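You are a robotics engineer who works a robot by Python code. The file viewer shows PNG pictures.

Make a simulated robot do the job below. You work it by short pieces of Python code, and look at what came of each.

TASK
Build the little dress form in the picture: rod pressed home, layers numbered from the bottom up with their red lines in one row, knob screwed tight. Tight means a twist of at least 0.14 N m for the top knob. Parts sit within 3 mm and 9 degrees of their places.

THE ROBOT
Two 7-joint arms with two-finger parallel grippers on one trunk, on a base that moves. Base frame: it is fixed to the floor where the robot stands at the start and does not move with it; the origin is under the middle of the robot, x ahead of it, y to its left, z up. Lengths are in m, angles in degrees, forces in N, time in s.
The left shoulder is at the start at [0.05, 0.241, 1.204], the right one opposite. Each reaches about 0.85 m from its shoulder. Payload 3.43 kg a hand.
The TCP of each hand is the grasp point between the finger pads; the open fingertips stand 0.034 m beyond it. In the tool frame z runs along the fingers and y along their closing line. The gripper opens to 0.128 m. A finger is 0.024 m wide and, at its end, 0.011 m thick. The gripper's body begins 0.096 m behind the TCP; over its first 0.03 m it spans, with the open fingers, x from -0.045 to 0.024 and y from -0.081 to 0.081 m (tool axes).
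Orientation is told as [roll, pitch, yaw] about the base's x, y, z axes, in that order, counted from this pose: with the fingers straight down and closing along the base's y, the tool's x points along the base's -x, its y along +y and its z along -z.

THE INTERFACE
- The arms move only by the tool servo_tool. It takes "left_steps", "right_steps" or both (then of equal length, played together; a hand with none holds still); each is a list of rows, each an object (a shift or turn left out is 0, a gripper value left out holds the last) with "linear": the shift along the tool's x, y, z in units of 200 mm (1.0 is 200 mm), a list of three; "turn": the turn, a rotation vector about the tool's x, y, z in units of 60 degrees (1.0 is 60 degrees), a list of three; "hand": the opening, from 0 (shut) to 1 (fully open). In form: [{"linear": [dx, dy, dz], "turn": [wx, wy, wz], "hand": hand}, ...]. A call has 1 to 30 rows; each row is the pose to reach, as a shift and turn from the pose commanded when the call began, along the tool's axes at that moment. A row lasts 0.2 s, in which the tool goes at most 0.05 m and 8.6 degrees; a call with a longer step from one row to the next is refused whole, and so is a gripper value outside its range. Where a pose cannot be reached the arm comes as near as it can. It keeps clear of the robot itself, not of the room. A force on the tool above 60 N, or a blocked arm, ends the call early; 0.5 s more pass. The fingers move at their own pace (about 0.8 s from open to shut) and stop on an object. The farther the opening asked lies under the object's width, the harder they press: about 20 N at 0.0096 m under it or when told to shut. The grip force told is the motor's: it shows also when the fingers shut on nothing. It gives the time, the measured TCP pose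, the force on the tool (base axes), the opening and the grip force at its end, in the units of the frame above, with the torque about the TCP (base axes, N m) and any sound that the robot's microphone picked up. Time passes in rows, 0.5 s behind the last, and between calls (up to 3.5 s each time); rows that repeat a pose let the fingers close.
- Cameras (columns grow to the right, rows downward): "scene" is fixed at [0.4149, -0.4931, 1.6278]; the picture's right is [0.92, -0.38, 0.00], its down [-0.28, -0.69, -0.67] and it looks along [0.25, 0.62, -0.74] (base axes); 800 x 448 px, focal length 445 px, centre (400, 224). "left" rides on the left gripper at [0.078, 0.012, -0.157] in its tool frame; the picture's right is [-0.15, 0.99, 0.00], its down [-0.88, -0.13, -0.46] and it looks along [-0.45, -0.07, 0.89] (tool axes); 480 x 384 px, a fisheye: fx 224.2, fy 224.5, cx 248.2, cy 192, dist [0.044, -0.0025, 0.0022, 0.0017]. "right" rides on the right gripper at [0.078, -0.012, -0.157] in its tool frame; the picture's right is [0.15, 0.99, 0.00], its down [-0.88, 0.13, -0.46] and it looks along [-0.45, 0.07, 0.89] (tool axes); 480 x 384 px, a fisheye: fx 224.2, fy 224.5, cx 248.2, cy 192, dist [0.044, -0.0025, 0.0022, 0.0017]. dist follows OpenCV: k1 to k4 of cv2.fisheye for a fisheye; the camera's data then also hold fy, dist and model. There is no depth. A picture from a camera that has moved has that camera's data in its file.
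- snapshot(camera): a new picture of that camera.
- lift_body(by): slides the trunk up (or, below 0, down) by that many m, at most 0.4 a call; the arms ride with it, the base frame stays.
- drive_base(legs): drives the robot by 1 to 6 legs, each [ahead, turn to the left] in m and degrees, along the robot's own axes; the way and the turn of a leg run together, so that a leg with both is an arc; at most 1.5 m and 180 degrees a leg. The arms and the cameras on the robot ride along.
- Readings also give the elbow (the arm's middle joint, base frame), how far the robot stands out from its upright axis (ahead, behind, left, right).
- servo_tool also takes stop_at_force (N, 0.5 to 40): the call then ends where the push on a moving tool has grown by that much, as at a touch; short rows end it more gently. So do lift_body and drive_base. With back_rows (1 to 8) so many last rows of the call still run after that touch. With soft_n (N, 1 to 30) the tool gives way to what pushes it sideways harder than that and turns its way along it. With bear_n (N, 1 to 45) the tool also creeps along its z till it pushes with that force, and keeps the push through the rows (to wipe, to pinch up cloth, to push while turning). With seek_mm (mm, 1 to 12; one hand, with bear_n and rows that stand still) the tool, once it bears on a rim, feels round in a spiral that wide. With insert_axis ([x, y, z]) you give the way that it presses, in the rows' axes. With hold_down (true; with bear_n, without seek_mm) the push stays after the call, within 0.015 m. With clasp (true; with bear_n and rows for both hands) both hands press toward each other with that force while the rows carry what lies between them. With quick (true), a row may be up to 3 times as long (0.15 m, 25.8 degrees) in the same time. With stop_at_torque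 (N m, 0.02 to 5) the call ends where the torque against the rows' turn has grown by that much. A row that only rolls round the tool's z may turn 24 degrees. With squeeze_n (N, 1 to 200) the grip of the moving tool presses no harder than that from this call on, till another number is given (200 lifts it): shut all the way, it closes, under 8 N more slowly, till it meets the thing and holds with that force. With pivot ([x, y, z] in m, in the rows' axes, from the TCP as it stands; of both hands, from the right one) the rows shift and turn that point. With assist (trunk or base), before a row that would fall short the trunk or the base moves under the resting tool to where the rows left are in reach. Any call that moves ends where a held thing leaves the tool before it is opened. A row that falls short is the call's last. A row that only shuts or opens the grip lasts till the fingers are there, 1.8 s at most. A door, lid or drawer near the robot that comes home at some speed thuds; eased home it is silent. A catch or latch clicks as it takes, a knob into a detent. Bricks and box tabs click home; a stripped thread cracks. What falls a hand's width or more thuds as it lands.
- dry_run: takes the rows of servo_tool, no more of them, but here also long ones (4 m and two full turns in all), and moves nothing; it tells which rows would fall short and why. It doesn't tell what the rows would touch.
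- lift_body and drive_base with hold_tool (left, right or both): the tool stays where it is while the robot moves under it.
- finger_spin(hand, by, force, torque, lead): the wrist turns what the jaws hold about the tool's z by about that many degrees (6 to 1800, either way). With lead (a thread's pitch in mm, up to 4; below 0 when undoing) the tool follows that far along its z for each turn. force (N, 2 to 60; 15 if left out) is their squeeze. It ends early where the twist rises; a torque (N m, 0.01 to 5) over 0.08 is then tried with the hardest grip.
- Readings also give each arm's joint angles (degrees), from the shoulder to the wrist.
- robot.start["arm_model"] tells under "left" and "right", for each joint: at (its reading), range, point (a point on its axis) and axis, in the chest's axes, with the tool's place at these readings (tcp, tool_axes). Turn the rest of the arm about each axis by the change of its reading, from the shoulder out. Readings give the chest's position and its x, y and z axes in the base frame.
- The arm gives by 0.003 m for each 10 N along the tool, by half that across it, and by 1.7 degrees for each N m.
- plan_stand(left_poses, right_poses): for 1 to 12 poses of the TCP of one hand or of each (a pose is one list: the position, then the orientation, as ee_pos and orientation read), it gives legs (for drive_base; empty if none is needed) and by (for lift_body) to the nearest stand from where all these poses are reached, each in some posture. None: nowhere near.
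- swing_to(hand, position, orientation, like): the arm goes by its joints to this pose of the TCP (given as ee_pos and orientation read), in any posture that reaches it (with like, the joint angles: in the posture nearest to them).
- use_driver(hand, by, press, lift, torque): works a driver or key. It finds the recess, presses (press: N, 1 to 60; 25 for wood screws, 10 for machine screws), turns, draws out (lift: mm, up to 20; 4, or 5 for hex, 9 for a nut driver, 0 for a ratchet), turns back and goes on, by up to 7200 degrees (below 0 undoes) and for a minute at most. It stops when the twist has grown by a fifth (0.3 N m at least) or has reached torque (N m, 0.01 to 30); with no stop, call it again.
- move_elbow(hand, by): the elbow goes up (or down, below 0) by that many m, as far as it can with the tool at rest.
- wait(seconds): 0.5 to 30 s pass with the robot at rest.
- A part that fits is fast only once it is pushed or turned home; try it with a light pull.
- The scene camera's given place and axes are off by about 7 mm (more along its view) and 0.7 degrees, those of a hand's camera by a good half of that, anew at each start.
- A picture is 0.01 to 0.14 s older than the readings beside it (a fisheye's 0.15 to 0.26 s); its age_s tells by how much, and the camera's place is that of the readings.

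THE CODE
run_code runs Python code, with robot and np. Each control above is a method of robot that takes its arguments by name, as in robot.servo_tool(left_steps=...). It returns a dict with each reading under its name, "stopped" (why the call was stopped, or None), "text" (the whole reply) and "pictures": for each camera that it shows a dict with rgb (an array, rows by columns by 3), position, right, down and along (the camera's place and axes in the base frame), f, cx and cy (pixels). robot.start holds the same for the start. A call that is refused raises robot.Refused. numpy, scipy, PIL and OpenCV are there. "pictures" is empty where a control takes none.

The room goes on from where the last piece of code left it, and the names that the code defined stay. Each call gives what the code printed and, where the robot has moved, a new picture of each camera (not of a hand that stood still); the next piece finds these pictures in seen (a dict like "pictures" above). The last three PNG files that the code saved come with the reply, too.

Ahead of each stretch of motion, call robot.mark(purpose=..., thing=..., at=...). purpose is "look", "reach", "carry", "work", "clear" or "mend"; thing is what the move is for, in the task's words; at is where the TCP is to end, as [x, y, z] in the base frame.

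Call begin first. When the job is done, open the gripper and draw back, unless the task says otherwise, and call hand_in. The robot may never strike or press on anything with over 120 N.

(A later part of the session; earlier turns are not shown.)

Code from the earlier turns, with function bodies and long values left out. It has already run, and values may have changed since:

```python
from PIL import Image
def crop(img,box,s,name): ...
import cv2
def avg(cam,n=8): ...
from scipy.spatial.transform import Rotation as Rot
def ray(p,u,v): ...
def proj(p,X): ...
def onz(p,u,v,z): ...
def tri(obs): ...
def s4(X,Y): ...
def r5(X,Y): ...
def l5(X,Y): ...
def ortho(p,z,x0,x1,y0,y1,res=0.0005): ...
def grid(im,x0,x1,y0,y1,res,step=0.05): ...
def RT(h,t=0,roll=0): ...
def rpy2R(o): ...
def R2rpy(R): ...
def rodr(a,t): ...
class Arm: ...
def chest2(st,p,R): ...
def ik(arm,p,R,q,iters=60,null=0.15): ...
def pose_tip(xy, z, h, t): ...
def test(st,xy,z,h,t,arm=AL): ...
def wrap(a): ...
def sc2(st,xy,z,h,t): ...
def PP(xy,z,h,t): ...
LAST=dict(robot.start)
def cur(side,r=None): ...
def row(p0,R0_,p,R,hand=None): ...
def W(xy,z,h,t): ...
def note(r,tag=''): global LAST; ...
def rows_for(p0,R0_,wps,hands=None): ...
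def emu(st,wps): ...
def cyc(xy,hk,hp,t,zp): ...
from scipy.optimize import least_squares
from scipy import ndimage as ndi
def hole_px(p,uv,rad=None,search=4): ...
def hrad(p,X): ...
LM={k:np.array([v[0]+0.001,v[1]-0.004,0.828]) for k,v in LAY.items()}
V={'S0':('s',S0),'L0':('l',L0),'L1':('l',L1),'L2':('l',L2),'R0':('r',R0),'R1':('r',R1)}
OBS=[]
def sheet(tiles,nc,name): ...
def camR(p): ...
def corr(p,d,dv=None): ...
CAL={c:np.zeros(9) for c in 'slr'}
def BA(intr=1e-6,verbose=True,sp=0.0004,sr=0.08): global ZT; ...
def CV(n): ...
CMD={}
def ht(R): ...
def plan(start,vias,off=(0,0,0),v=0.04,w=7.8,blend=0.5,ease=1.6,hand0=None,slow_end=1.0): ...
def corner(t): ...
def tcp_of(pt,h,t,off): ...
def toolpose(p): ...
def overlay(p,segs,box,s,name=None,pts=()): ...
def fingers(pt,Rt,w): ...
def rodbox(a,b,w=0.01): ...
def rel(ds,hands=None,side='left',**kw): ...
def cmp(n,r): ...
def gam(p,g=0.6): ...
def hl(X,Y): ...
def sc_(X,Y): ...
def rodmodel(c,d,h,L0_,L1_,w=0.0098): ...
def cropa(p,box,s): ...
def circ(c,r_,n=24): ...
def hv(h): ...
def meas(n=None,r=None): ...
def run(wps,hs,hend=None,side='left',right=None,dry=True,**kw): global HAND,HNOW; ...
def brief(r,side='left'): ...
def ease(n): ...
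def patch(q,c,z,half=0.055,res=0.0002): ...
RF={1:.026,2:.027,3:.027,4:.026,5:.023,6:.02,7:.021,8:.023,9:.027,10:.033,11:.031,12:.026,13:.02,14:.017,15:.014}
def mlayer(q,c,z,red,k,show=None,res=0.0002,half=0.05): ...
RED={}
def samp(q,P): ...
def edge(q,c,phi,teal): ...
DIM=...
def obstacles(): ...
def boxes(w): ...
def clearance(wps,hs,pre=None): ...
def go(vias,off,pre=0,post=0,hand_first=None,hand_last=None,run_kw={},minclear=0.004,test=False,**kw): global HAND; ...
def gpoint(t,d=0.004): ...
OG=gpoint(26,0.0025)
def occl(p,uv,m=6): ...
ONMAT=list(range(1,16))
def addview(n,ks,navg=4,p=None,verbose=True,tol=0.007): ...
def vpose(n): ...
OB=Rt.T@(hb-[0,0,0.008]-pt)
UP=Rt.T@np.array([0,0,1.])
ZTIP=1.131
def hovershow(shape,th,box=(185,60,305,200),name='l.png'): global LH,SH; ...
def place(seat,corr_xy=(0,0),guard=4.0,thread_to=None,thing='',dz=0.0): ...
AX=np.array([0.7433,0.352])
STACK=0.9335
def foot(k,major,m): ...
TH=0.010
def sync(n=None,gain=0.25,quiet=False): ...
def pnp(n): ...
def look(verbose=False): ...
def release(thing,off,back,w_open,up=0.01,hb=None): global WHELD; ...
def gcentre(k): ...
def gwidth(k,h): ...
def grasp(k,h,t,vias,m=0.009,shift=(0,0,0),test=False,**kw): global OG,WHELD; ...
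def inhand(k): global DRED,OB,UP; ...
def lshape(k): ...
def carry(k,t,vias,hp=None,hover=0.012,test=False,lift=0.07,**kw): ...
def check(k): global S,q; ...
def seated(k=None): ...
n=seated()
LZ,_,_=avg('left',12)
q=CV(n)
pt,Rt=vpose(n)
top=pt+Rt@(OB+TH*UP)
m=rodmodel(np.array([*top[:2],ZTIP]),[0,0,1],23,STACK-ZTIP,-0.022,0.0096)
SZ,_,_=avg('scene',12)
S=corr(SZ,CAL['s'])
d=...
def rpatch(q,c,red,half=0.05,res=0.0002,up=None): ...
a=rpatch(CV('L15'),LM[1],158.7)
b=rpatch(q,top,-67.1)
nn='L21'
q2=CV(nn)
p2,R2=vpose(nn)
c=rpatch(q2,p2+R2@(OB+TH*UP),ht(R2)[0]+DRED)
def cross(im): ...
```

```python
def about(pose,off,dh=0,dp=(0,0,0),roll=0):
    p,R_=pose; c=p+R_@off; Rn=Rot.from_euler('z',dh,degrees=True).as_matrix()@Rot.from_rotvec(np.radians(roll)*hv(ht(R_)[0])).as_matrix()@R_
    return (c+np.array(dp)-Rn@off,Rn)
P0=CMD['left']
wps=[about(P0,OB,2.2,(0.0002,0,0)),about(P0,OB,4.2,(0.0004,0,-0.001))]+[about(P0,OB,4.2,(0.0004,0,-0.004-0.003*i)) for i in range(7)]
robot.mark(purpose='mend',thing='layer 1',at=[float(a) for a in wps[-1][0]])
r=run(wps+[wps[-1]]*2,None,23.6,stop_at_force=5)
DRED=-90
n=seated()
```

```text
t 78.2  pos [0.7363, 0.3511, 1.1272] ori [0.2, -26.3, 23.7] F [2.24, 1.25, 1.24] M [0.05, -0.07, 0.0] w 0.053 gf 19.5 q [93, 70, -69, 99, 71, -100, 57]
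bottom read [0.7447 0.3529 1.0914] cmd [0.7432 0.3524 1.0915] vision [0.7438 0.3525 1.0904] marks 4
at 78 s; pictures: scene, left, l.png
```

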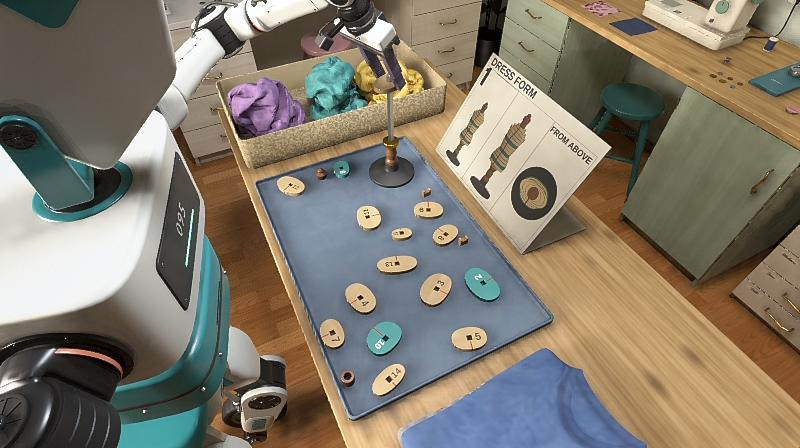

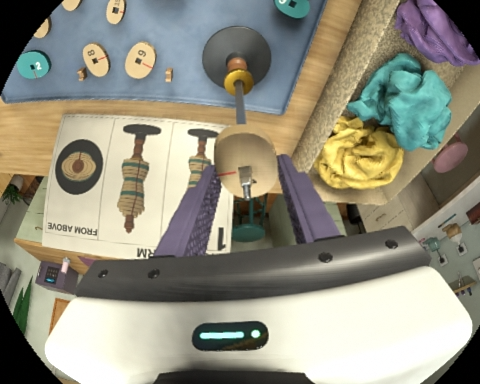

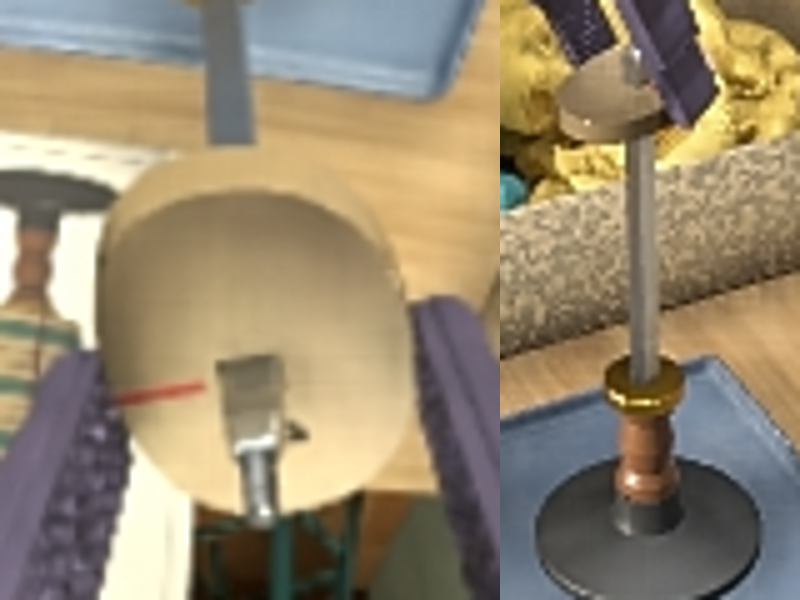

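```python
AX=np.array([0.7442,0.3529]); AXB=AX.copy()
def slide(seat,c=(0,0),dz=0.0005,**kw):
    p0,R_=CMD['left']; b=p0+R_@OB; L=b[2]-seat-dz; n=max(5,int(np.ceil(L/0.017))+1); c=np.array([*c,0.])
    s=np.arange(1,n+1)/n; s=1-(1-s**1.35)**2.0
    ds=[c*min(1,(i+1)/2)+[0,0,-L*a] for i,a in enumerate(s)]; ds+=[ds[-1]]*2
    return rel(ds,**kw)
robot.mark(purpose='carry',thing='layer 1',at=[0.737,0.351,0.97])
r=slide(STACK,(0.0009,0.0005))
n=seated()
```

```text
t 80.9  pos [0.7358, 0.3518, 0.9699] ori [0.2, -26.3, 23.6] F [-0.08, 0.4, 3.51] M [0.11, 0.04, -0.02] w 0.053 gf 20.4 q [74, 74, -76, 104, 61, -78, 66]
bottom read [0.7442 0.3536 0.9341] cmd [0.7441 0.3529 0.934 ] vision [0.7441 0.3524 0.9335] marks 4
at 81 s; pictures: scene, left, l.png
```

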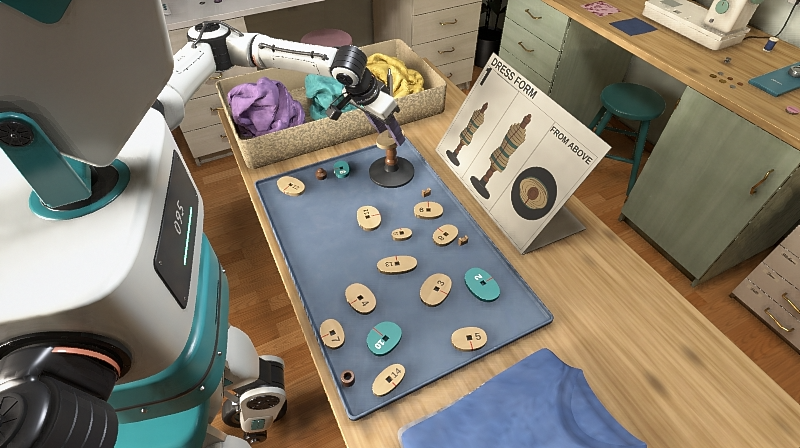

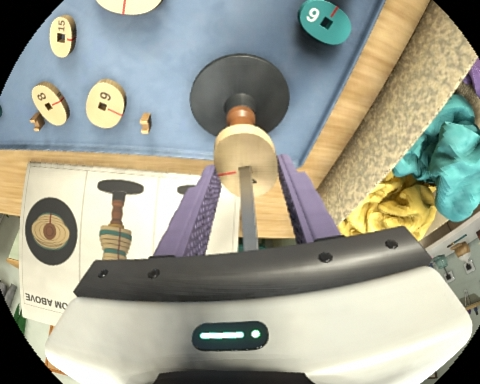

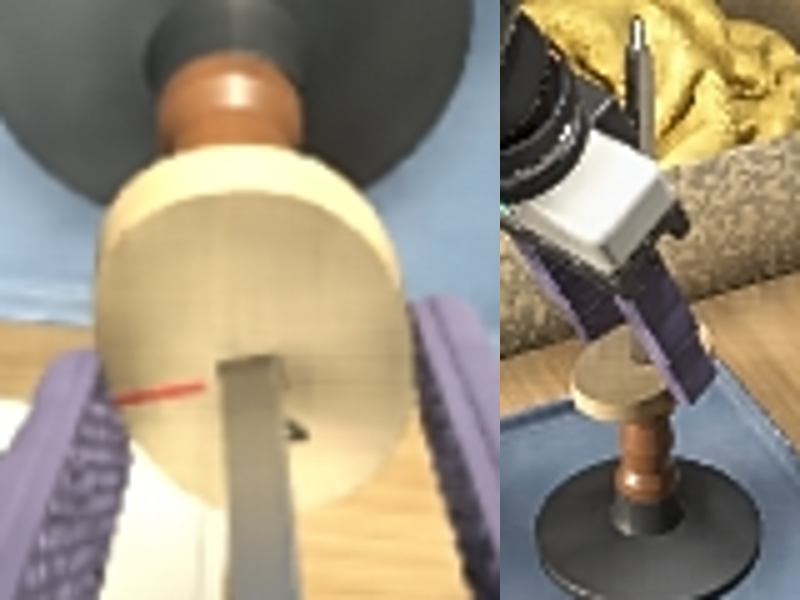

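```python
def outline(par,N=72):
    f,b,a,e1,e2,xc=par; s=np.linspace(0,2*np.pi,N,endpoint=False)+0.02; c=np.cos(s); sn=np.sin(s)
    e=np.where(c>0,2/e1,2/e2); u=xc+np.where(c>0,f-xc,b+xc)*np.sign(c)*abs(c)**e; w=a*np.sign(sn)*abs(sn)**e
    return np.c_[u,w]
def lpose(x):  # x,y,z of the hole's top, red heading, tilt about base x, about base y (degrees)
    return np.array(x[:3]),Rot.from_rotvec(np.radians([x[4],x[5],0])).as_matrix()@Rot.from_euler('z',x[3],degrees=True).as_matrix()
def edges(q,x,par,skip=None,rng=3.5):
    c,R_=lpose(x); o=outline(par); P=c+np.c_[o,0*o[:,0]]@R_.T; Pb=P-TH*R_[:,2]
    ut,ub=proj(q,P),proj(q,Pb); tg=np.roll(ut,-1,0)-np.roll(ut,1,0); nn=np.c_[tg[:,1],-tg[:,0]]; nn/=np.linalg.norm(nn,axis=1)[:,None]
    nn*=np.sign(((ut-ut.mean(0))*nn).sum(1))[:,None]; wall=((ub-ut)*nn).sum(1); img=q['rgb'].astype(float); out=[]; s=np.arange(-rng-2,rng+2.01,0.1)
    for i in range(len(o)):
        if -0.3<wall[i]<3.0: continue
        low=wall[i]>0; u0=ub[i] if low else ut[i]
        if not(8<u0[0]<img.shape[1]-8 and 8<u0[1]<img.shape[0]-8): continue
        if skip is not None and skip(u0): continue
        t=np.array([-nn[i,1],nn[i,0]]); col=0
        for k in (-0.7,0,0.7):
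            pp=u0+s[:,None]*nn[i]+k*t-0.5; col=col+np.stack([ndi.map_coordinates(img[...,ch],[pp[:,1],pp[:,0]],order=1) for ch in range(3)],-1)/3
        g=np.linalg.norm(ndi.gaussian_filter1d(col,5,axis=0,order=1),axis=1)*np.exp(-0.5*(s/(rng*0.9))**2); g[:18]=0; g[-18:]=0; j=g.argmax()
        ci,co=col[j-17:j-13].mean(0),col[j+13:j+17].mean(0); d=ci-co
        if np.linalg.norm(d)<22: continue
        fr=(col[j-15:j+16]-co)@d/(d@d); e=s[j-15]+0.1*np.clip(fr,0,1).sum()-0.05
        out.append((i,low,u0+e*nn[i],nn[i]))
    return out
def eres(q,x,par,E,bias=0):
    c,R_=lpose(x); o=outline(par); idx=[e[0] for e in E]; P=c+np.c_[o[idx],[-TH*e[1] for e in E]]@R_.T
    return ((proj(q,P)-np.array([e[2] for e in E]))*np.array([e[3] for e in E])).sum(1)+bias
SHP={}
def fitshape(k,vs,verbose=True):
    f,b,a=[v/1000 for v in DIM[k]]; z=np.r_[f,b,a,2.2,2.2,(f-b)/2*0.5,RED[k],np.zeros(2*len(vs)+1)]; z0=z.copy()
    for it in range(3):
        xs=lambda z,i:[LM[k][0]+z[8+2*i],LM[k][1]+z[9+2*i],ZT,z[6],0,0]
        Es=[edges(CV(n),xs(z,i),z[:6],None if n[0]=='S' else (lambda u,n=n:occl2(n,u)),rng=2.5) for i,n in enumerate(vs)]
        def res(z): return np.concatenate([eres(CV(n),xs(z,i),z[:6],Es[i],z[7])/0.2 for i,n in enumerate(vs) if len(Es[i])>4]+[z[8:]/0.0002,[z[7]/0.2],(z[3:5]-2.2)/0.3,[(z[5]-z0[5])/0.005]])
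        s=least_squares(res,z,loss='cauchy',x_scale='jac'); z=s.x
    SHP[k]=z[:6]
    if verbose: print(k,'f,b,a',np.round(z[:3]*1000,1),'exp',z[3:5].round(2),'xc %.1f'%(z[5]*1000),'red %.1f (line %.1f)'%(z[6],RED[k]),'bias %.2f'%z[7],[len(e) for e in Es],'mad %.2f'%(0.2*np.median(abs(s.fun))))
    return z[6]
WV={'L0':.128,'L1':.128,'L2':.128,'L3':.031,'L4':.031,'L5':.009,'L6':.009,'L10':.06,'L11':.029,'L13':.029,'L14':.064,'L15':.038,'L16':.038,'L21':.053,'L22':.053,'L23':.053,'L24':.053}
def occl2(n,uv,m=3):
    p=V[n][1]; q=corr(p,CAL['l']); pt,Rt=toolpose(p); w=WV.get(n,LAST['left_width'])
    if np.hypot(uv[0]-248,uv[1]-192)>268: return True
    for sg in (1,-1):
        P=np.array([pt+Rt@np.array([x,sg*(w/2+y),z]) for x in(-.0125,.0125) for z,ys in((0.034,(0,0.012)),(0.012,(0,0.019)),(-0.09,(0,0.024))) for y in ys])
        if cv2.pointPolygonTest(cv2.convexHull(proj(q,P).astype(np.float32)),(float(uv[0]),float(uv[1])),True)>-m: return True
    return uv[1]>262-(uv[0]-100)*0.11-m
bestv={1:['L14','L15'],2:['L3','L5','L2'],3:['L3','L5','L2','L11'],4:['L1','L2'],5:['L2','L3','L5','L1'],6:['L24','L16','L0'],7:['L1','L2'],8:['L24','L16','L2','L1'],9:['L24','L16','L6','L13'],10:['L2','L1','L3'],11:['L1','L15','L21'],12:['L21','L15','L14'],13:['L1','L3','L5'],14:['L11','L10','L2'],15:['L2','L24','L16']}
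REDO={k:fitshape(k,vs) for k,vs in bestv.items()}
```

```text
1 f,b,a [24.4 29.5 41.8] exp [2.27 2.29] xc -0.7 red 160.1 (line 158.7) bias 0.05 [59, 61] mad 0.05
2 f,b,a [26.1 33.1 44. ] exp [2.28 2.31] xc 0.1 red 8.7 (line 8.7) bias -0.20 [41, 46, 40] mad 0.07
3 f,b,a [25.8 30.8 41.9] exp [2.29 2.27] xc 0.0 red -55.7 (line -55.1) bias 0.07 [53, 57, 41, 67] mad 0.05
4 f,b,a [25.1 27.  38.9] exp [2.31 2.3 ] xc -0.4 red -165.3 (line -165.3) bias -0.04 [38, 38] mad 0.04
5 f,b,a [24.2 23.6 34.9] exp [2.33 2.22] xc -1.0 red -104.2 (line -103.9) bias -0.01 [37, 64, 66, 45] mad 0.08
6 f,b,a [21.  20.4 29.8] exp [2.26 2.3 ] xc 0.2 red 170.8 (line 170.5) bias -0.04 [38, 31, 12] mad 0.04
7 f,b,a [25.1 22.9 33.7] exp [2.5  2.12] xc -1.0 red -176.2 (line -177.5) bias -0.99 [37, 36] mad 0.07
8 f,b,a [24.5 21.  33. ] exp [2.26 2.33] xc 0.7 red 111.2 (line 110.0) bias 0.49 [64, 64, 38, 37] mad 0.05
9 f,b,a [28.2 21.9 34.7] exp [2.29 2.33] xc 1.0 red 67.0 (line 65.7) bias 0.71 [57, 57, 57, 63] mad 0.06
10 f,b,a [34.1 23.4 37. ] exp [2.2  2.33] xc 1.0 red 115.8 (line 116.2) bias 0.13 [38, 38, 61] mad 0.07
11 f,b,a [31.2 24.6 37.8] exp [2.34 2.26] xc -0.0 red -5.0 (line -4.8) bias 0.15 [38, 67, 66] mad 0.06
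12 f,b,a [25.2 24.9 40.6] exp [2.31 2.28] xc -0.5 red -147.5 (line -147.6) bias 0.52 [64, 66, 66] mad 0.08
13 f,b,a [22.5 23.1 45.5] exp [2.12 2.31] xc 0.7 red 75.0 (line 74.3) bias -0.20 [37, 22, 21] mad 0.05
14 f,b,a [17.2 20.  35.9] exp [2.4  2.26] xc -0.5 red -68.1 (line -68.5) bias -0.06 [66, 67, 37] mad 0.05
15 f,b,a [13.9 15.5 23.6] exp [2.36 2.32] xc 0.0 red 77.9 (line 78.2) bias 0.36 [37, 61, 63] mad 0.04
at 81 s; pictures: none, as the robot has not moved
```

```python
def fitshape(k,vs,verbose=True):
    f,b,a=[v/1000 for v in DIM[k]]; z=np.r_[f,b,a,RED[k],np.zeros(2*len(vs))]; par=lambda z:np.r_[z[:3],2.3,2.3,0]
    for it in range(3):
        xs=lambda z,i:[LM[k][0]+z[4+2*i],LM[k][1]+z[5+2*i],ZT,z[3],0,0]
        Es=[edges(CV(n),xs(z,i),par(z),(lambda u,n=n:occl2(n,u)),rng=2.5) for i,n in enumerate(vs)]
        def res(z): return np.concatenate([eres(CV(n),xs(z,i),par(z),Es[i])/0.15 for i,n in enumerate(vs) if len(Es[i])>4]+[z[4:]/0.0002])
        s=least_squares(res,z,loss='cauchy',x_scale='jac'); z=s.x
    SHP[k]=par(z); print(k,np.round(z[:3]*1000,1),'red %.1f (line %.1f)'%(z[3],RED[k]),end=' | '); return z[3]
bestv[7]=['L1','L2']
REDO={k:fitshape(k,vs) for k,vs in bestv.items()}; print()
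def fitheld(n,q,k,c,red,zsig=0.0004,use_line=True,show=False):
    x=np.r_[c,red,0,0]; x0=x.copy(); par=SHP[k]
    try:
        ch,rl,sd=mlayer(q,np.array(c),c[2],red,k); okl=0.0092<sd<0.012 and np.linalg.norm(ch-c)<0.004 and use_line
    except Exception: okl=False
    if okl: x[:2]=ch[:2]; uh=proj(q,ch); rr=(0.010+RF[k]-0.002)/2; ul=proj(q,ch+rr*hv(rl)); nl=np.array([ul[1]-uh[1],uh[0]-ul[0]]); nl/=np.linalg.norm(nl)
    for it in range(4):
        E=edges(q,x,par,lambda u:occl2(n,u),rng=3.0 if it<2 else 2.0)
        def res(x):
            out=[eres(q,x,par,E)/0.2,[(x[2]-x0[2])/zsig,x[4]/3,x[5]/3]]
            if okl:
                cc,R_=lpose(x); out+=[(proj(q,cc)-uh)/0.15,[(proj(q,cc+rr*R_[:,0])-ul)@nl/0.12]]
            return np.concatenate(out)
        s=least_squares(res,x,loss='cauchy',f_scale=1.5,x_scale='jac'); x=s.x
    sd=np.sqrt(np.diag(np.linalg.inv(s.jac.T@s.jac)))
    if show: print(n,'shift',np.round((x[:3]-c)*1000,1),'red %.1f+-%.1f'%(x[3],sd[3]),'tilt',x[4:].round(1),'+-',sd[4:].round(1),'n',len(E),'line',okl,'mad %.2f'%(0.2*np.median(abs(s.fun))))
    return x,len(E)
for nn in ('L21','L22','L23','L24'):
    p2,R2=vpose(nn); h=ht(R2)[0]; x,_=fitheld(nn,CV(nn),1,p2+R2@(OB+TH*UP),h-89,use_line=nn=='L21',show=True)
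    print('   heading %.1f DRED %.1f roll about heading %.1f pitch %.1f'%(h,wrap(x[3]-h),np.r_[x[4:],0]@hv(h),np.r_[x[4:],0]@hv(h+90)))
```

```text
1 [25.1 28.9 41.8] red 160.2 (line 158.7) | 2 [25.8 32.9 43.7] red 8.8 (line 8.7) | 3 [25.9 30.9 42. ] red -55.8 (line -55.1) | 4 [25.  26.9 38.8] red -165.2 (line -165.3) | 5 [24.3 23.3 34.8] red -104.1 (line -103.9) | 6 [20.9 20.3 29.7] red 170.9 (line 170.5) | 7 [23.4 20.9 32. ] red -176.6 (line -177.5) | 8 [25.5 22.2 33.8] red 110.8 (line 110.0) | 9 [28.7 23.2 36.1] red 66.6 (line 65.7) | 10 [34.1 23.6 37.1] red 115.8 (line 116.2) | 11 [31.2 25.  38.1] red -4.8 (line -4.8) | 12 [25.9 25.  41. ] red -147.6 (line -147.6) | 13 [20.8 23.  44.9] red 75.2 (line 74.3) | 14 [17.2 19.9 35.9] red -68.1 (line -68.5) | 15 [14.4 16.2 24.1] red 77.6 (line 78.2) | 
L21 shift [0.6 0.3 0.4] red -199.2+-0.2 tilt [-0.1  1.7] +- [0.2 0.4] n 43 line True mad 0.08
   heading -111.4 DRED -87.9 roll about heading -1.6 pitch -0.8
L22 shift [-0.4  0.4 -0.1] red -68.8+-0.7 tilt [-0.4 -0.8] +- [1.  0.4] n 45 line False mad 0.09
   heading 19.3 DRED -88.1 roll about heading -0.7 pitch -0.6
L23 shift [-0.3  0.7 -0.5] red -64.0+-0.7 tilt [-1.5 -1.8] +- [1.1 0.7] n 39 line False mad 0.13
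   heading 23.7 DRED -87.7 roll about heading -2.2 pitch -1.1
L24 shift [-0.7  0.3 -0.3] red -64.5+-0.6 tilt [-0.8 -0.7] +- [1.  0.6] n 41 line False mad 0.10
   heading 23.7 DRED -88.2 roll about heading -1.0 pitch -0.3
at 81 s; pictures: none, as the robot has not moved
```

```python
RED.update({k:float(v) for k,v in REDO.items()}); DIM.update({k:tuple(SHP[k][:3]*1000) for k in SHP}); RFIN=-66.0
def inhand(k):
    global OB,UP,DRED
    if k in ONMAT: ONMAT.remove(k)
    n=look(); WV[n]=LAST['left_width']; q=CV(n); pt,Rt=vpose(n); h=ht(Rt)[0]
    x,ne=fitheld(n,q,k,LM[k],RED[k],show=True); c,Rl=lpose(x)
    OB=Rt.T@(c-TH*Rl[:,2]-pt); UP=Rt.T@Rl[:,2]; DRED=wrap(x[3]-h)
    print('in hand: OB',OB,'DRED %.1f'%DRED,'roll %.1f pitch %.1f'%(np.r_[x[4:],0]@hv(h),np.r_[x[4:],0]@hv(h+90)),'corner z %.4f'%(pt+Rt@OG)[2],'marks',sum(o[0]==n for o in OBS))
    sync(n,0.2)
    return ne>15 and np.linalg.norm(c-LM[k])<0.005 and abs(wrap(x[3]-RED[k]))<5 and np.hypot(*x[4:])<3.5 and abs(LAST['left_width']+0.002-gwidth(k,h))<0.004
def check(k):
    global q,S
    q,S=hovershow(lshape(k),TH,box=(185,70,305,210)); pc,Rc=CMD['left']; V['H']=('l',LH); WV['H']=LAST['left_width']
    x,ne=fitheld('H',q,k,pc+Rc@(OB+TH*UP),ht(Rc)[0]+DRED,show=True); del V['H']
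HNOW=23.6
r=release('layer 1',OG,0.075,0.074,up=0.015); STACK+=TH
n=look(); WV[n]=0.074; x,_=fitheld(n,CV(n),1,np.array([*AX,STACK]),-66,zsig=0.002,use_line=False,show=True); print(x)
r=grasp(2,RED[2],26,[([0.70,0.16,0.96],15,26)])
if r and inhand(2):
    r=carry(2,26,[([0.73,0.2,1.18],0.8)],hp=-67)
    if r: check(2)
```

```text
near {'body': (3, 1, [0.74, 0.35, 1.08])} rows 6
t 83.4  pos [0.6661, 0.3213, 0.9824] ori [0.1, -26.2, 23.6] F [0.9, -0.7, 0.1] M [-0.01, -0.02, -0.03] w 0.074 gf 0.1 q [73, 80, -74, 122, 61, -84, 76]
L25 shift [ 0.3 -0.2 -0.7] red -65.8+-0.7 tilt [ 0.9 -0.6] +- [0.7 0.5] n 52 line False mad 0.07
[  0.7445   0.3527   0.9428 -65.8171   0.9105  -0.5954]
t 88.3  pos [0.7749, -0.0674, 0.8599] ori [-0.1, -25.9, 8.7] F [-0.02, 0.29, 0.18] M [0.0, 0.05, 0.0] w 0.0865 gf 20.0 q [71, 7, -86, 64, 47, -78, 80]
L26 shift [-0.2 -0.6  0.2] red 8.1+-0.7 tilt [-0.4 -0.4] +- [0.4 0.3] n 46 line True mad 0.06
in hand: OB [0.0041 0.0003 0.0368] DRED -0.5 roll -0.4 pitch -0.4 corner z 0.8242 marks 4
sync [-1.  -0.3 -1.9] [-0.1   0.02 -0.17]
held part passes the rod at 0.191
t 92.5  pos [0.7381, 0.3631, 1.1764] ori [0.2, -25.8, -65.3] F [0.6, 0.6, -1.4] M [0.02, 0.0, -0.04] w 0.0865 gf 20.4 q [94, 64, -57, 63, 97, -108, -50]
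hover: cam-cmd [-0.9  0.2 -2.7] read-cmd [-0.7 -1.  -1.5] [ 0.06 -0.19  0.39]
H shift [-0.1  0.1  0.2] red -65.8+-0.6 tilt [-0.4 -0.1] +- [0.3 0.4] n 51 line True mad 0.11
at 93 s; pictures: scene, left, l.png
```

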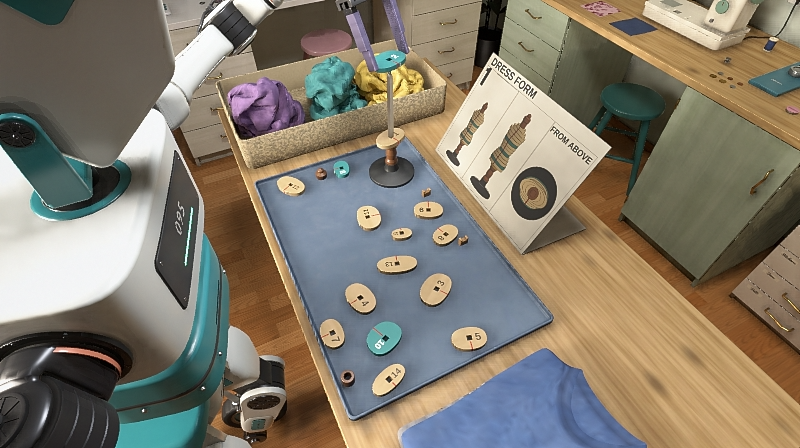

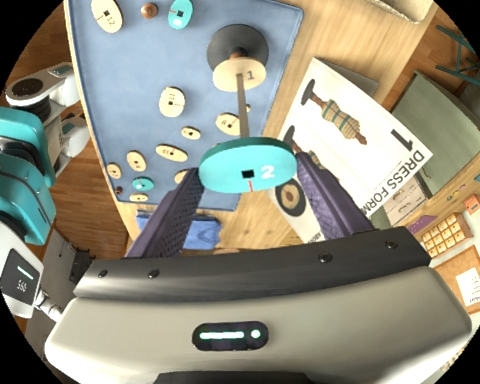

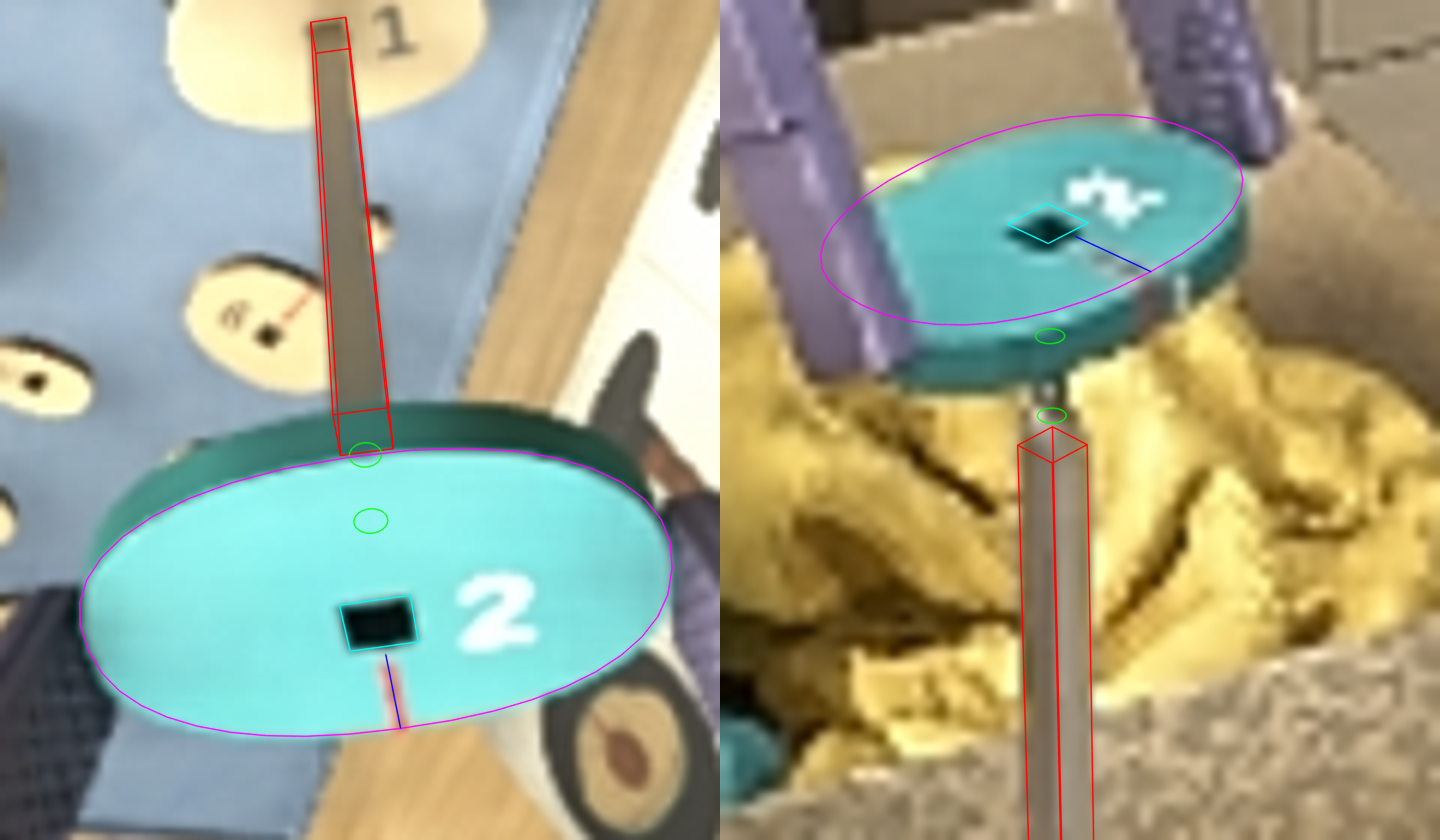

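```python
def place(k,c=(0,0),guard=6.0,dz=0.0005):
    seat=STACK; p0,R_=CMD['left']; b=p0+R_@OB; c=np.array([*c,0.0])
    robot.mark(purpose='carry',thing='layer %s'%k if isinstance(k,int) else k,at=[float(a) for a in p0+c+[0,0,seat-b[2]]])
    z1=ZTIP-0.036; short=z1-seat<0.035
    if short: z1=seat+dz
    L=b[2]-z1; n=int(np.ceil(L/0.005)); ds=[c*min(1,(i+1)/1.5)+[0,0,-L*(i+1)/n] for i in range(n)]
    r=rel(ds+[ds[-1]]*2*short,stop_at_force=guard)
    if r['stopped'] or short: return r
    return slide(seat,dz=dz)
p0,R_=CMD['left']; CMD['left']=(p0+[0,0,-0.001],R_)
r=place(2,(0.0002,0.0))
n=seated()
```

```text
t 94.9  pos [0.7383, 0.3639, 1.1304] ori [0.2, -25.8, -65.2] F [-0.9, -0.1, -0.6] M [0.0, -0.01, 0.02] w 0.0865 gf 20.4 q [88, 69, -59, 68, 100, -100, -51]
t 97.4  pos [0.738, 0.3621, 0.9808] ori [0.1, -26.3, -65.4] F [-0.42, -0.68, 2.5] M [-0.07, 0.01, -0.02] w 0.0865 gf 19.9 q [66, 74, -62, 74, 104, -78, -57]
bottom read [0.7436 0.3508 0.946 ] cmd [0.7444 0.3529 0.944 ] vision [0.7441 0.353  0.9452] marks 4
at 97 s; pictures: scene, left, l.png
```

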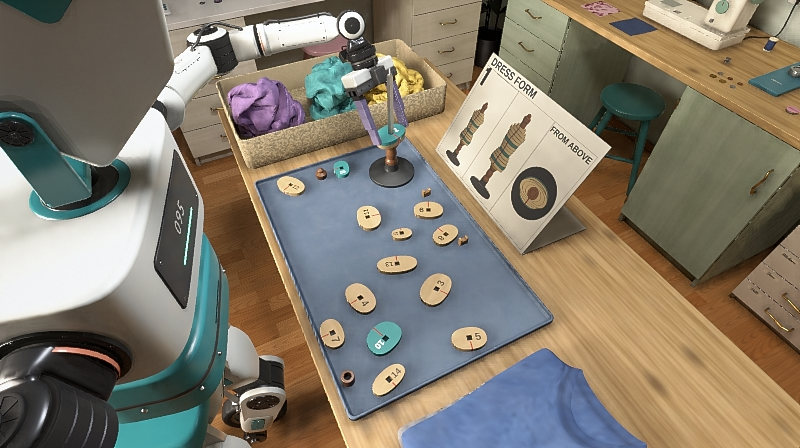

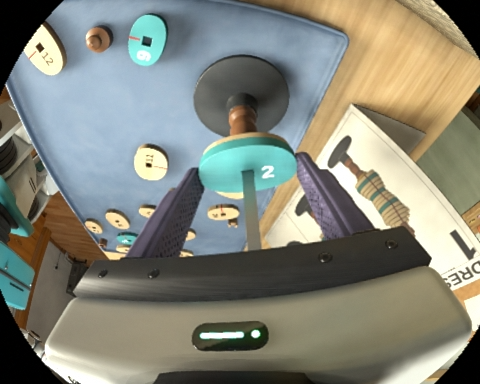

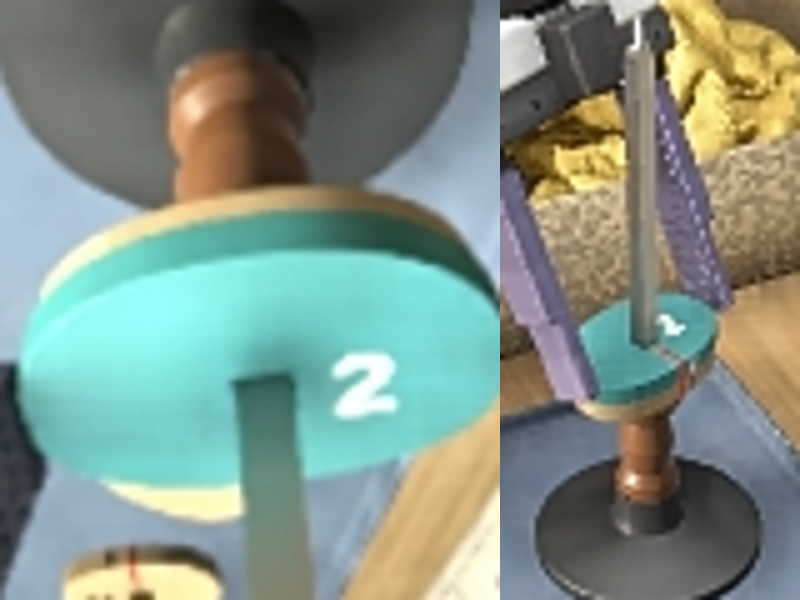

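```python
def aftercheck(k,w):
    global STACK
    n=look(); WV[n]=w; x,ne=fitheld(n,CV(n),k,np.array([*AX,STACK]),RFIN,zsig=0.002,use_line=False); print('layer %d on the stack'%k,x.round(4),ne); return x
def side(back,toward,z,h=-66): return [*(AX-back*hv(h)[:2]-toward*hv(24)[:2]),z]
STACK=0.9445+TH
r=release('layer 2',OG,0.04,0.102,up=0.022); aftercheck(2,0.102)
r=grasp(3,RED[3],26,[(side(0.045,0.125,0.975),-65,26)])
if r and inhand(3):
    r=carry(3,26,[([0.68,0.2,1.18],0.8)],hp=-67)
    if r: check(3)
```

```text
near {'f+': (8, 1, [0.78, 0.37, 0.95]), 'f-': (8, 1, [0.71, 0.34, 0.95]), 'body': (7, 1, [0.74, 0.35, 1.09])} rows 5
t 99.7  pos [0.7219, 0.4011, 1.0024] ori [0.0, -26.1, -65.4] F [-0.3, 0.2, -0.3] M [0.01, 0.01, 0.01] w 0.1018 gf 0.1 q [67, 77, -60, 72, 106, -83, -62]
layer 2 on the stack [  0.7436   0.3534   0.9559 -63.4814   0.1785  -0.7267] 64
near {'f+': (20, 3, [0.74, 0.35, 0.98])} rows 19
t 104.5  pos [0.6823, -0.0317, 0.8606] ori [0.0, -25.9, -55.8] F [0.06, -0.41, -0.09] M [0.0, 0.05, -0.06] w 0.083 gf 19.8 q [62, 34, -77, 97, 59, -63, 16]
L29 shift [ 0.5  0.4 -0.2] red -55.6+-0.6 tilt [-0.3 -0.1] +- [0.3 0.3] n 47 line True mad 0.07
in hand: OB [0.006  0.0003 0.0367] DRED 0.3 roll -0.1 pitch -0.3 corner z 0.8245 marks 6
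sync [ 0.   0.2 -1.3] [ 0.06  0.03 -0.06]
held part passes the rod at 0.195
t 108.6  pos [0.7393, 0.3637, 1.1781] ori [-0.1, -26.0, -66.2] F [0.3, 0.4, 0.2] M [-0.03, 0.0, -0.01] w 0.083 gf 19.7 q [94, 63, -56, 61, 96, -109, -52]
hover: cam-cmd [-1.   0.2 -2. ] read-cmd [-0.4  1.1 -0.5] [-0.12  0.12 -0.08]
H shift [ 0.1 -0.1 -0.1] red -66.1+-0.6 tilt [-0.8 -0.2] +- [0.3 0.3] n 51 line True mad 0.07
at 109 s; pictures: scene, left, l.png
```

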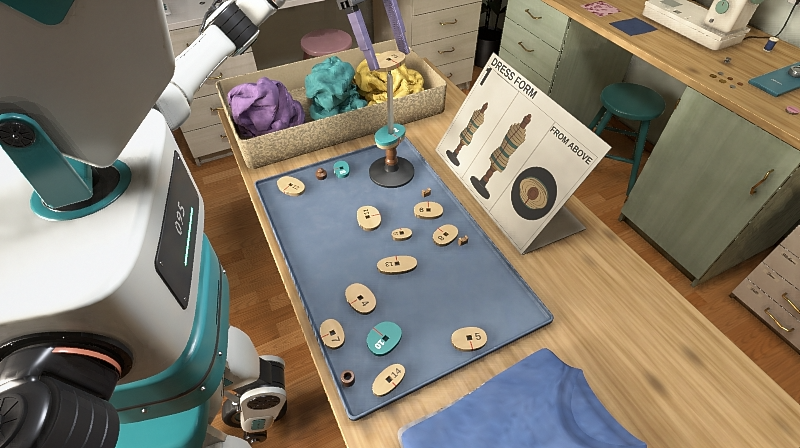

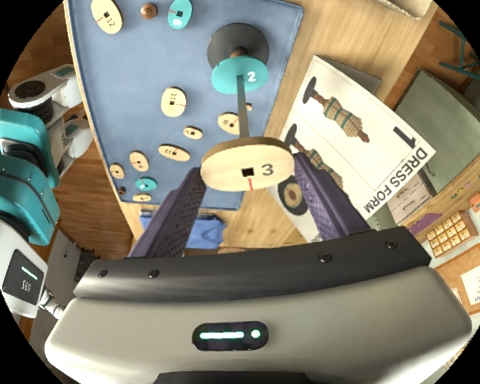

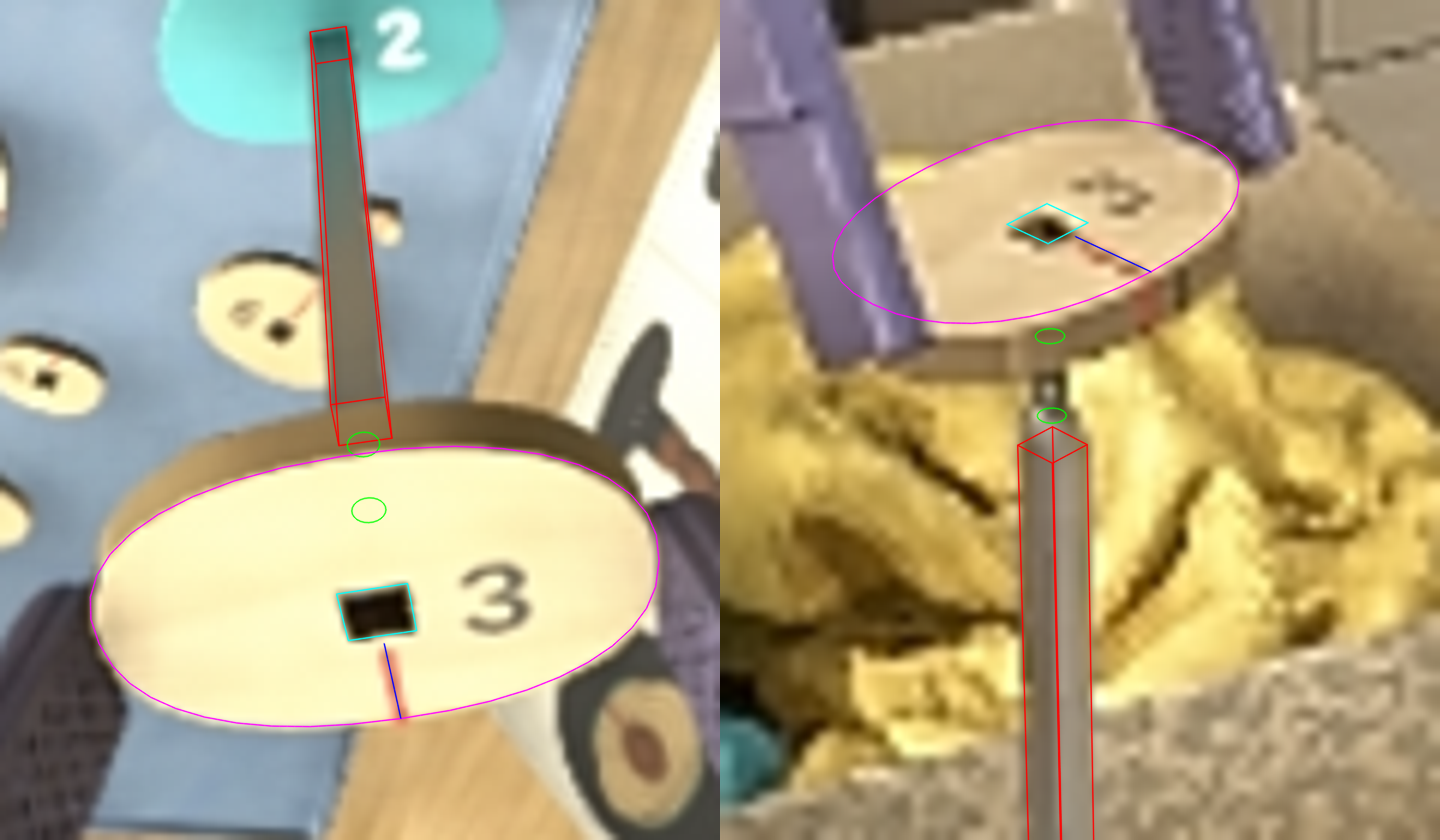

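```python
STACK=0.9548
r=place(3,(0.0002,-0.0002))
n=seated()
def fitTH(n,k,c,red):
    global TH
    q=CV(n); x,_=fitheld(n,q,k,c,red); E=edges(q,x,SHP[k],lambda u:occl2(n,u),rng=2); T0=TH
    def res(z):
        global TH
        TH=z[4]; out=eres(q,np.r_[z[:2],x[2],z[2],z[3],x[5]],SHP[k],E); TH=T0
        cc=z[:2]-x[:2]
        return np.r_[out/0.2,cc/0.0002]
    return least_squares(res,np.r_[x[:2],x[3],x[4],T0],loss='cauchy',x_scale='jac').x[4]
print(fitTH('L29',3,LM[3],RED[3]),fitTH('L26',2,LM[2],RED[2]),fitTH('L21',1,LM[1],RED[1]))
```

```text
t 111.0  pos [0.739, 0.3632, 1.1305] ori [-0.2, -26.0, -66.2] F [-0.1, -0.5, -0.1] M [-0.03, -0.02, 0.0] w 0.083 gf 19.9 q [86, 67, -56, 67, 98, -102, -52]
t 113.5  pos [0.7397, 0.3623, 0.993] ori [-0.1, -26.1, -66.4] F [-0.99, 0.72, 2.29] M [-0.01, 0.04, -0.04] w 0.083 gf 20.1 q [68, 73, -61, 73, 104, -81, -58]
bottom read [0.7442 0.3525 0.9574] cmd [0.7444 0.3527 0.9553] vision [0.7442 0.3527 0.9564] marks 5
0.010025634450435656 0.010020811306933027 0.0100566698842425
at 114 s; pictures: scene, left, l.png
```

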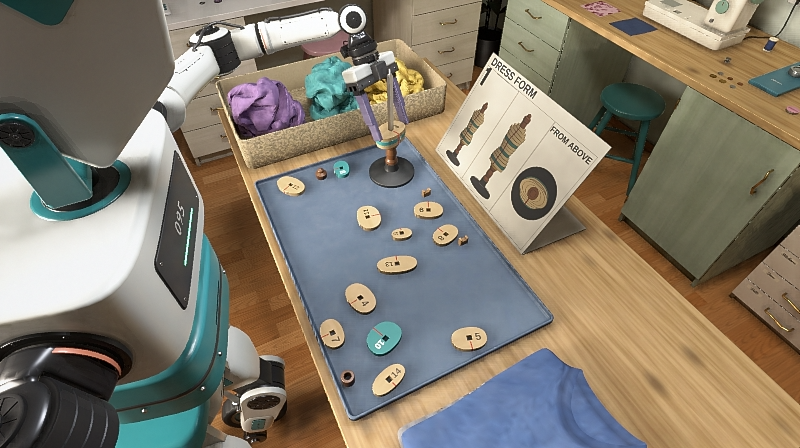

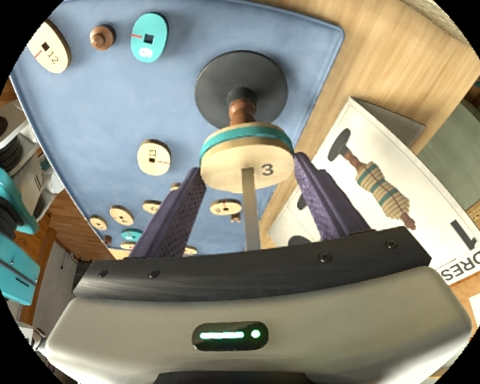

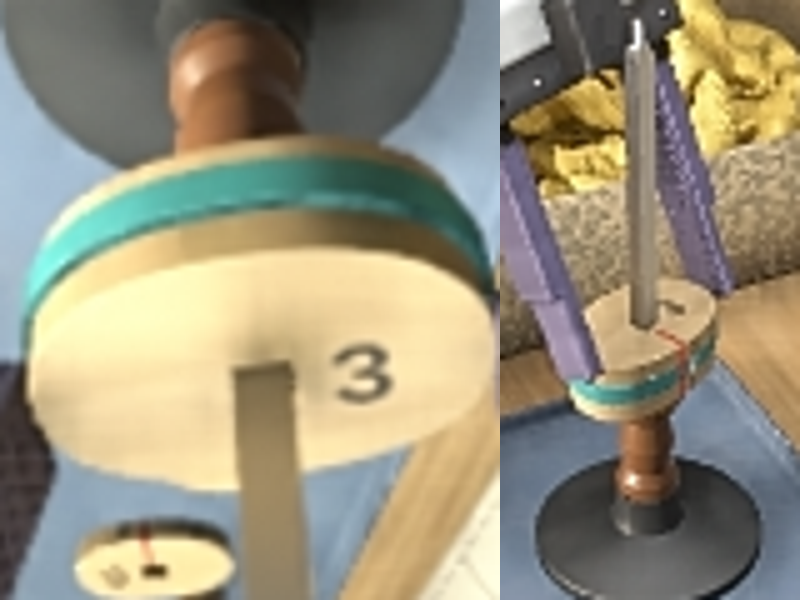

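```python
STACK=0.9643
r=release('layer 3',OG,0.04,0.100,up=0.022); aftercheck(3,0.100)
UPZ=(0,0,0.0008)
r=grasp(4,RED[4]+90,26,[(side(0.045,0.125,0.985),-68,26)],shift=UPZ)
if r and inhand(4):
    r=carry(4,26,[([0.67,0.22,1.18],0.8)],hp=24)
    if r: check(4)
```

```text
near {'f+': (7, 1, [0.78, 0.37, 0.96]), 'f-': (7, 1, [0.71, 0.34, 0.96]), 'body': (5, 1, [0.74, 0.35, 1.1])} rows 5
t 115.4  pos [0.723, 0.4, 1.0143] ori [-0.1, -26.1, -66.2] F [-0.1, -0.1, -1.1] M [-0.03, -0.02, 0.0] w 0.0997 gf 0.0 q [69, 77, -59, 71, 105, -86, -62]
layer 3 on the stack [  0.7436   0.3527   0.9669 -63.8713   0.0911  -1.2347] 64
near {'f+': (18, 2, [0.74, 0.35, 0.99])} rows 18
t 120.2  pos [0.5279, 0.0098, 0.8635] ori [-0.1, -25.7, -75.0] F [-0.3, 0.01, 0.02] M [0.02, -0.02, 0.02] w 0.051 gf 20.1 q [52, 50, -77, 127, 56, -65, 10]
L32 shift [-0.8  0.  -0.1] red -164.7+-0.3 tilt [-0.6  1.1] +- [0.3 0.3] n 43 line True mad 0.07
in hand: OB [ 0.009  -0.0008  0.0372] DRED -89.8 roll -1.2 pitch -0.3 corner z 0.8264 marks 4
sync [-1.4 -0.1  0.2] [0.19 0.17 0.23]
held part passes the rod at 0.189
t 124.7  pos [0.7369, 0.35, 1.1809] ori [0.1, -26.2, 23.6] F [-0.3, -1.0, -0.5] M [-0.01, -0.01, -0.03] w 0.051 gf 19.6 q [102, 66, -72, 94, 73, -105, 55]
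hover: cam-cmd [ 0.2 -0.6 -0.9] read-cmd [ 0.5 -0.4  0.6] [ 0.12 -0.22 -0.14]
H shift [ 0.1  0.2 -0.2] red -66.3+-0.3 tilt [-0.5 -1.1] +- [0.3 0.3] n 42 line True mad 0.05
at 125 s; pictures: scene, left, l.png
```

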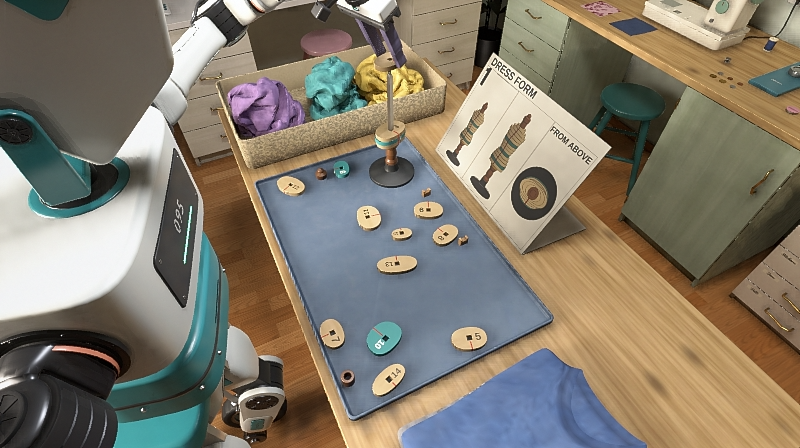

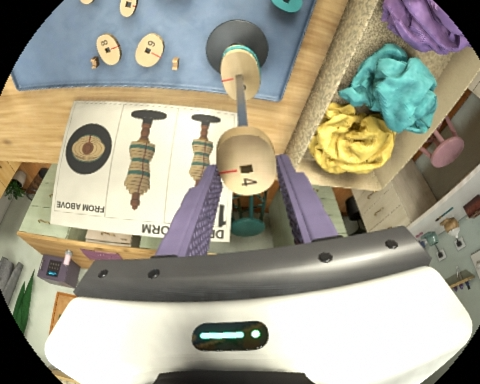

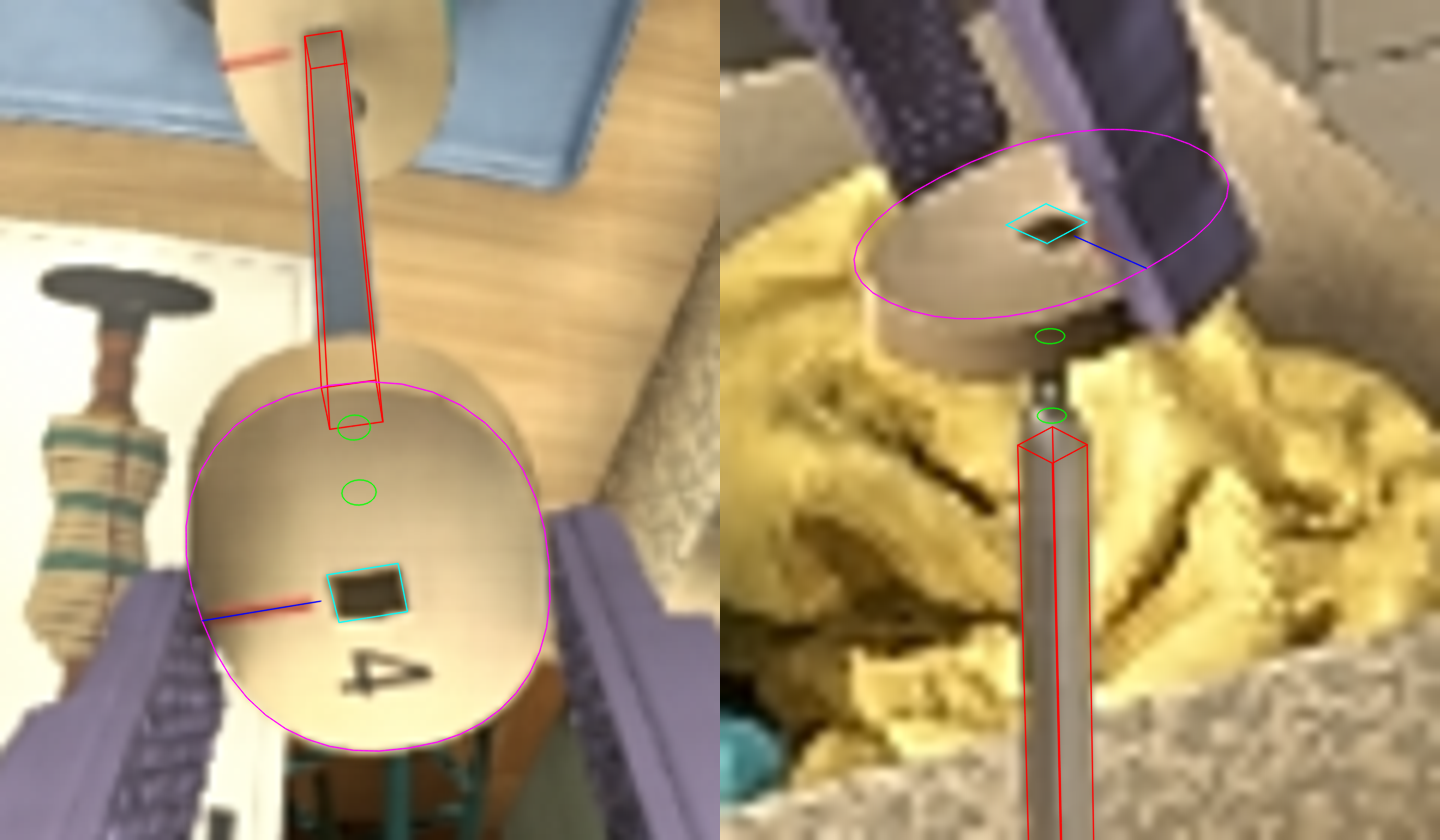

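```python
def top_of(k): return 0.9435+0.011*(k-1)
STACK=top_of(3)
r=place(4,(-0.0002,0.0),dz=0.0013)
n=seated()
```

```text
t 127.1  pos [0.7361, 0.3501, 1.1323] ori [0.1, -26.1, 23.6] F [0.3, -0.8, -0.8] M [-0.04, 0.02, -0.01] w 0.051 gf 20.2 q [100, 70, -77, 98, 73, -98, 57]
t 129.4  pos [0.7353, 0.3505, 1.0068] ori [0.1, -26.1, 23.6] F [0.39, -0.44, 1.08] M [0.0, 0.04, -0.02] w 0.051 gf 20.0 q [85, 74, -83, 104, 65, -80, 65]
bottom read [0.7432 0.3531 0.9695] cmd [0.744  0.3529 0.9668] vision [0.744  0.3524 0.9669] marks 4
at 129 s; pictures: scene, left, l.png
```

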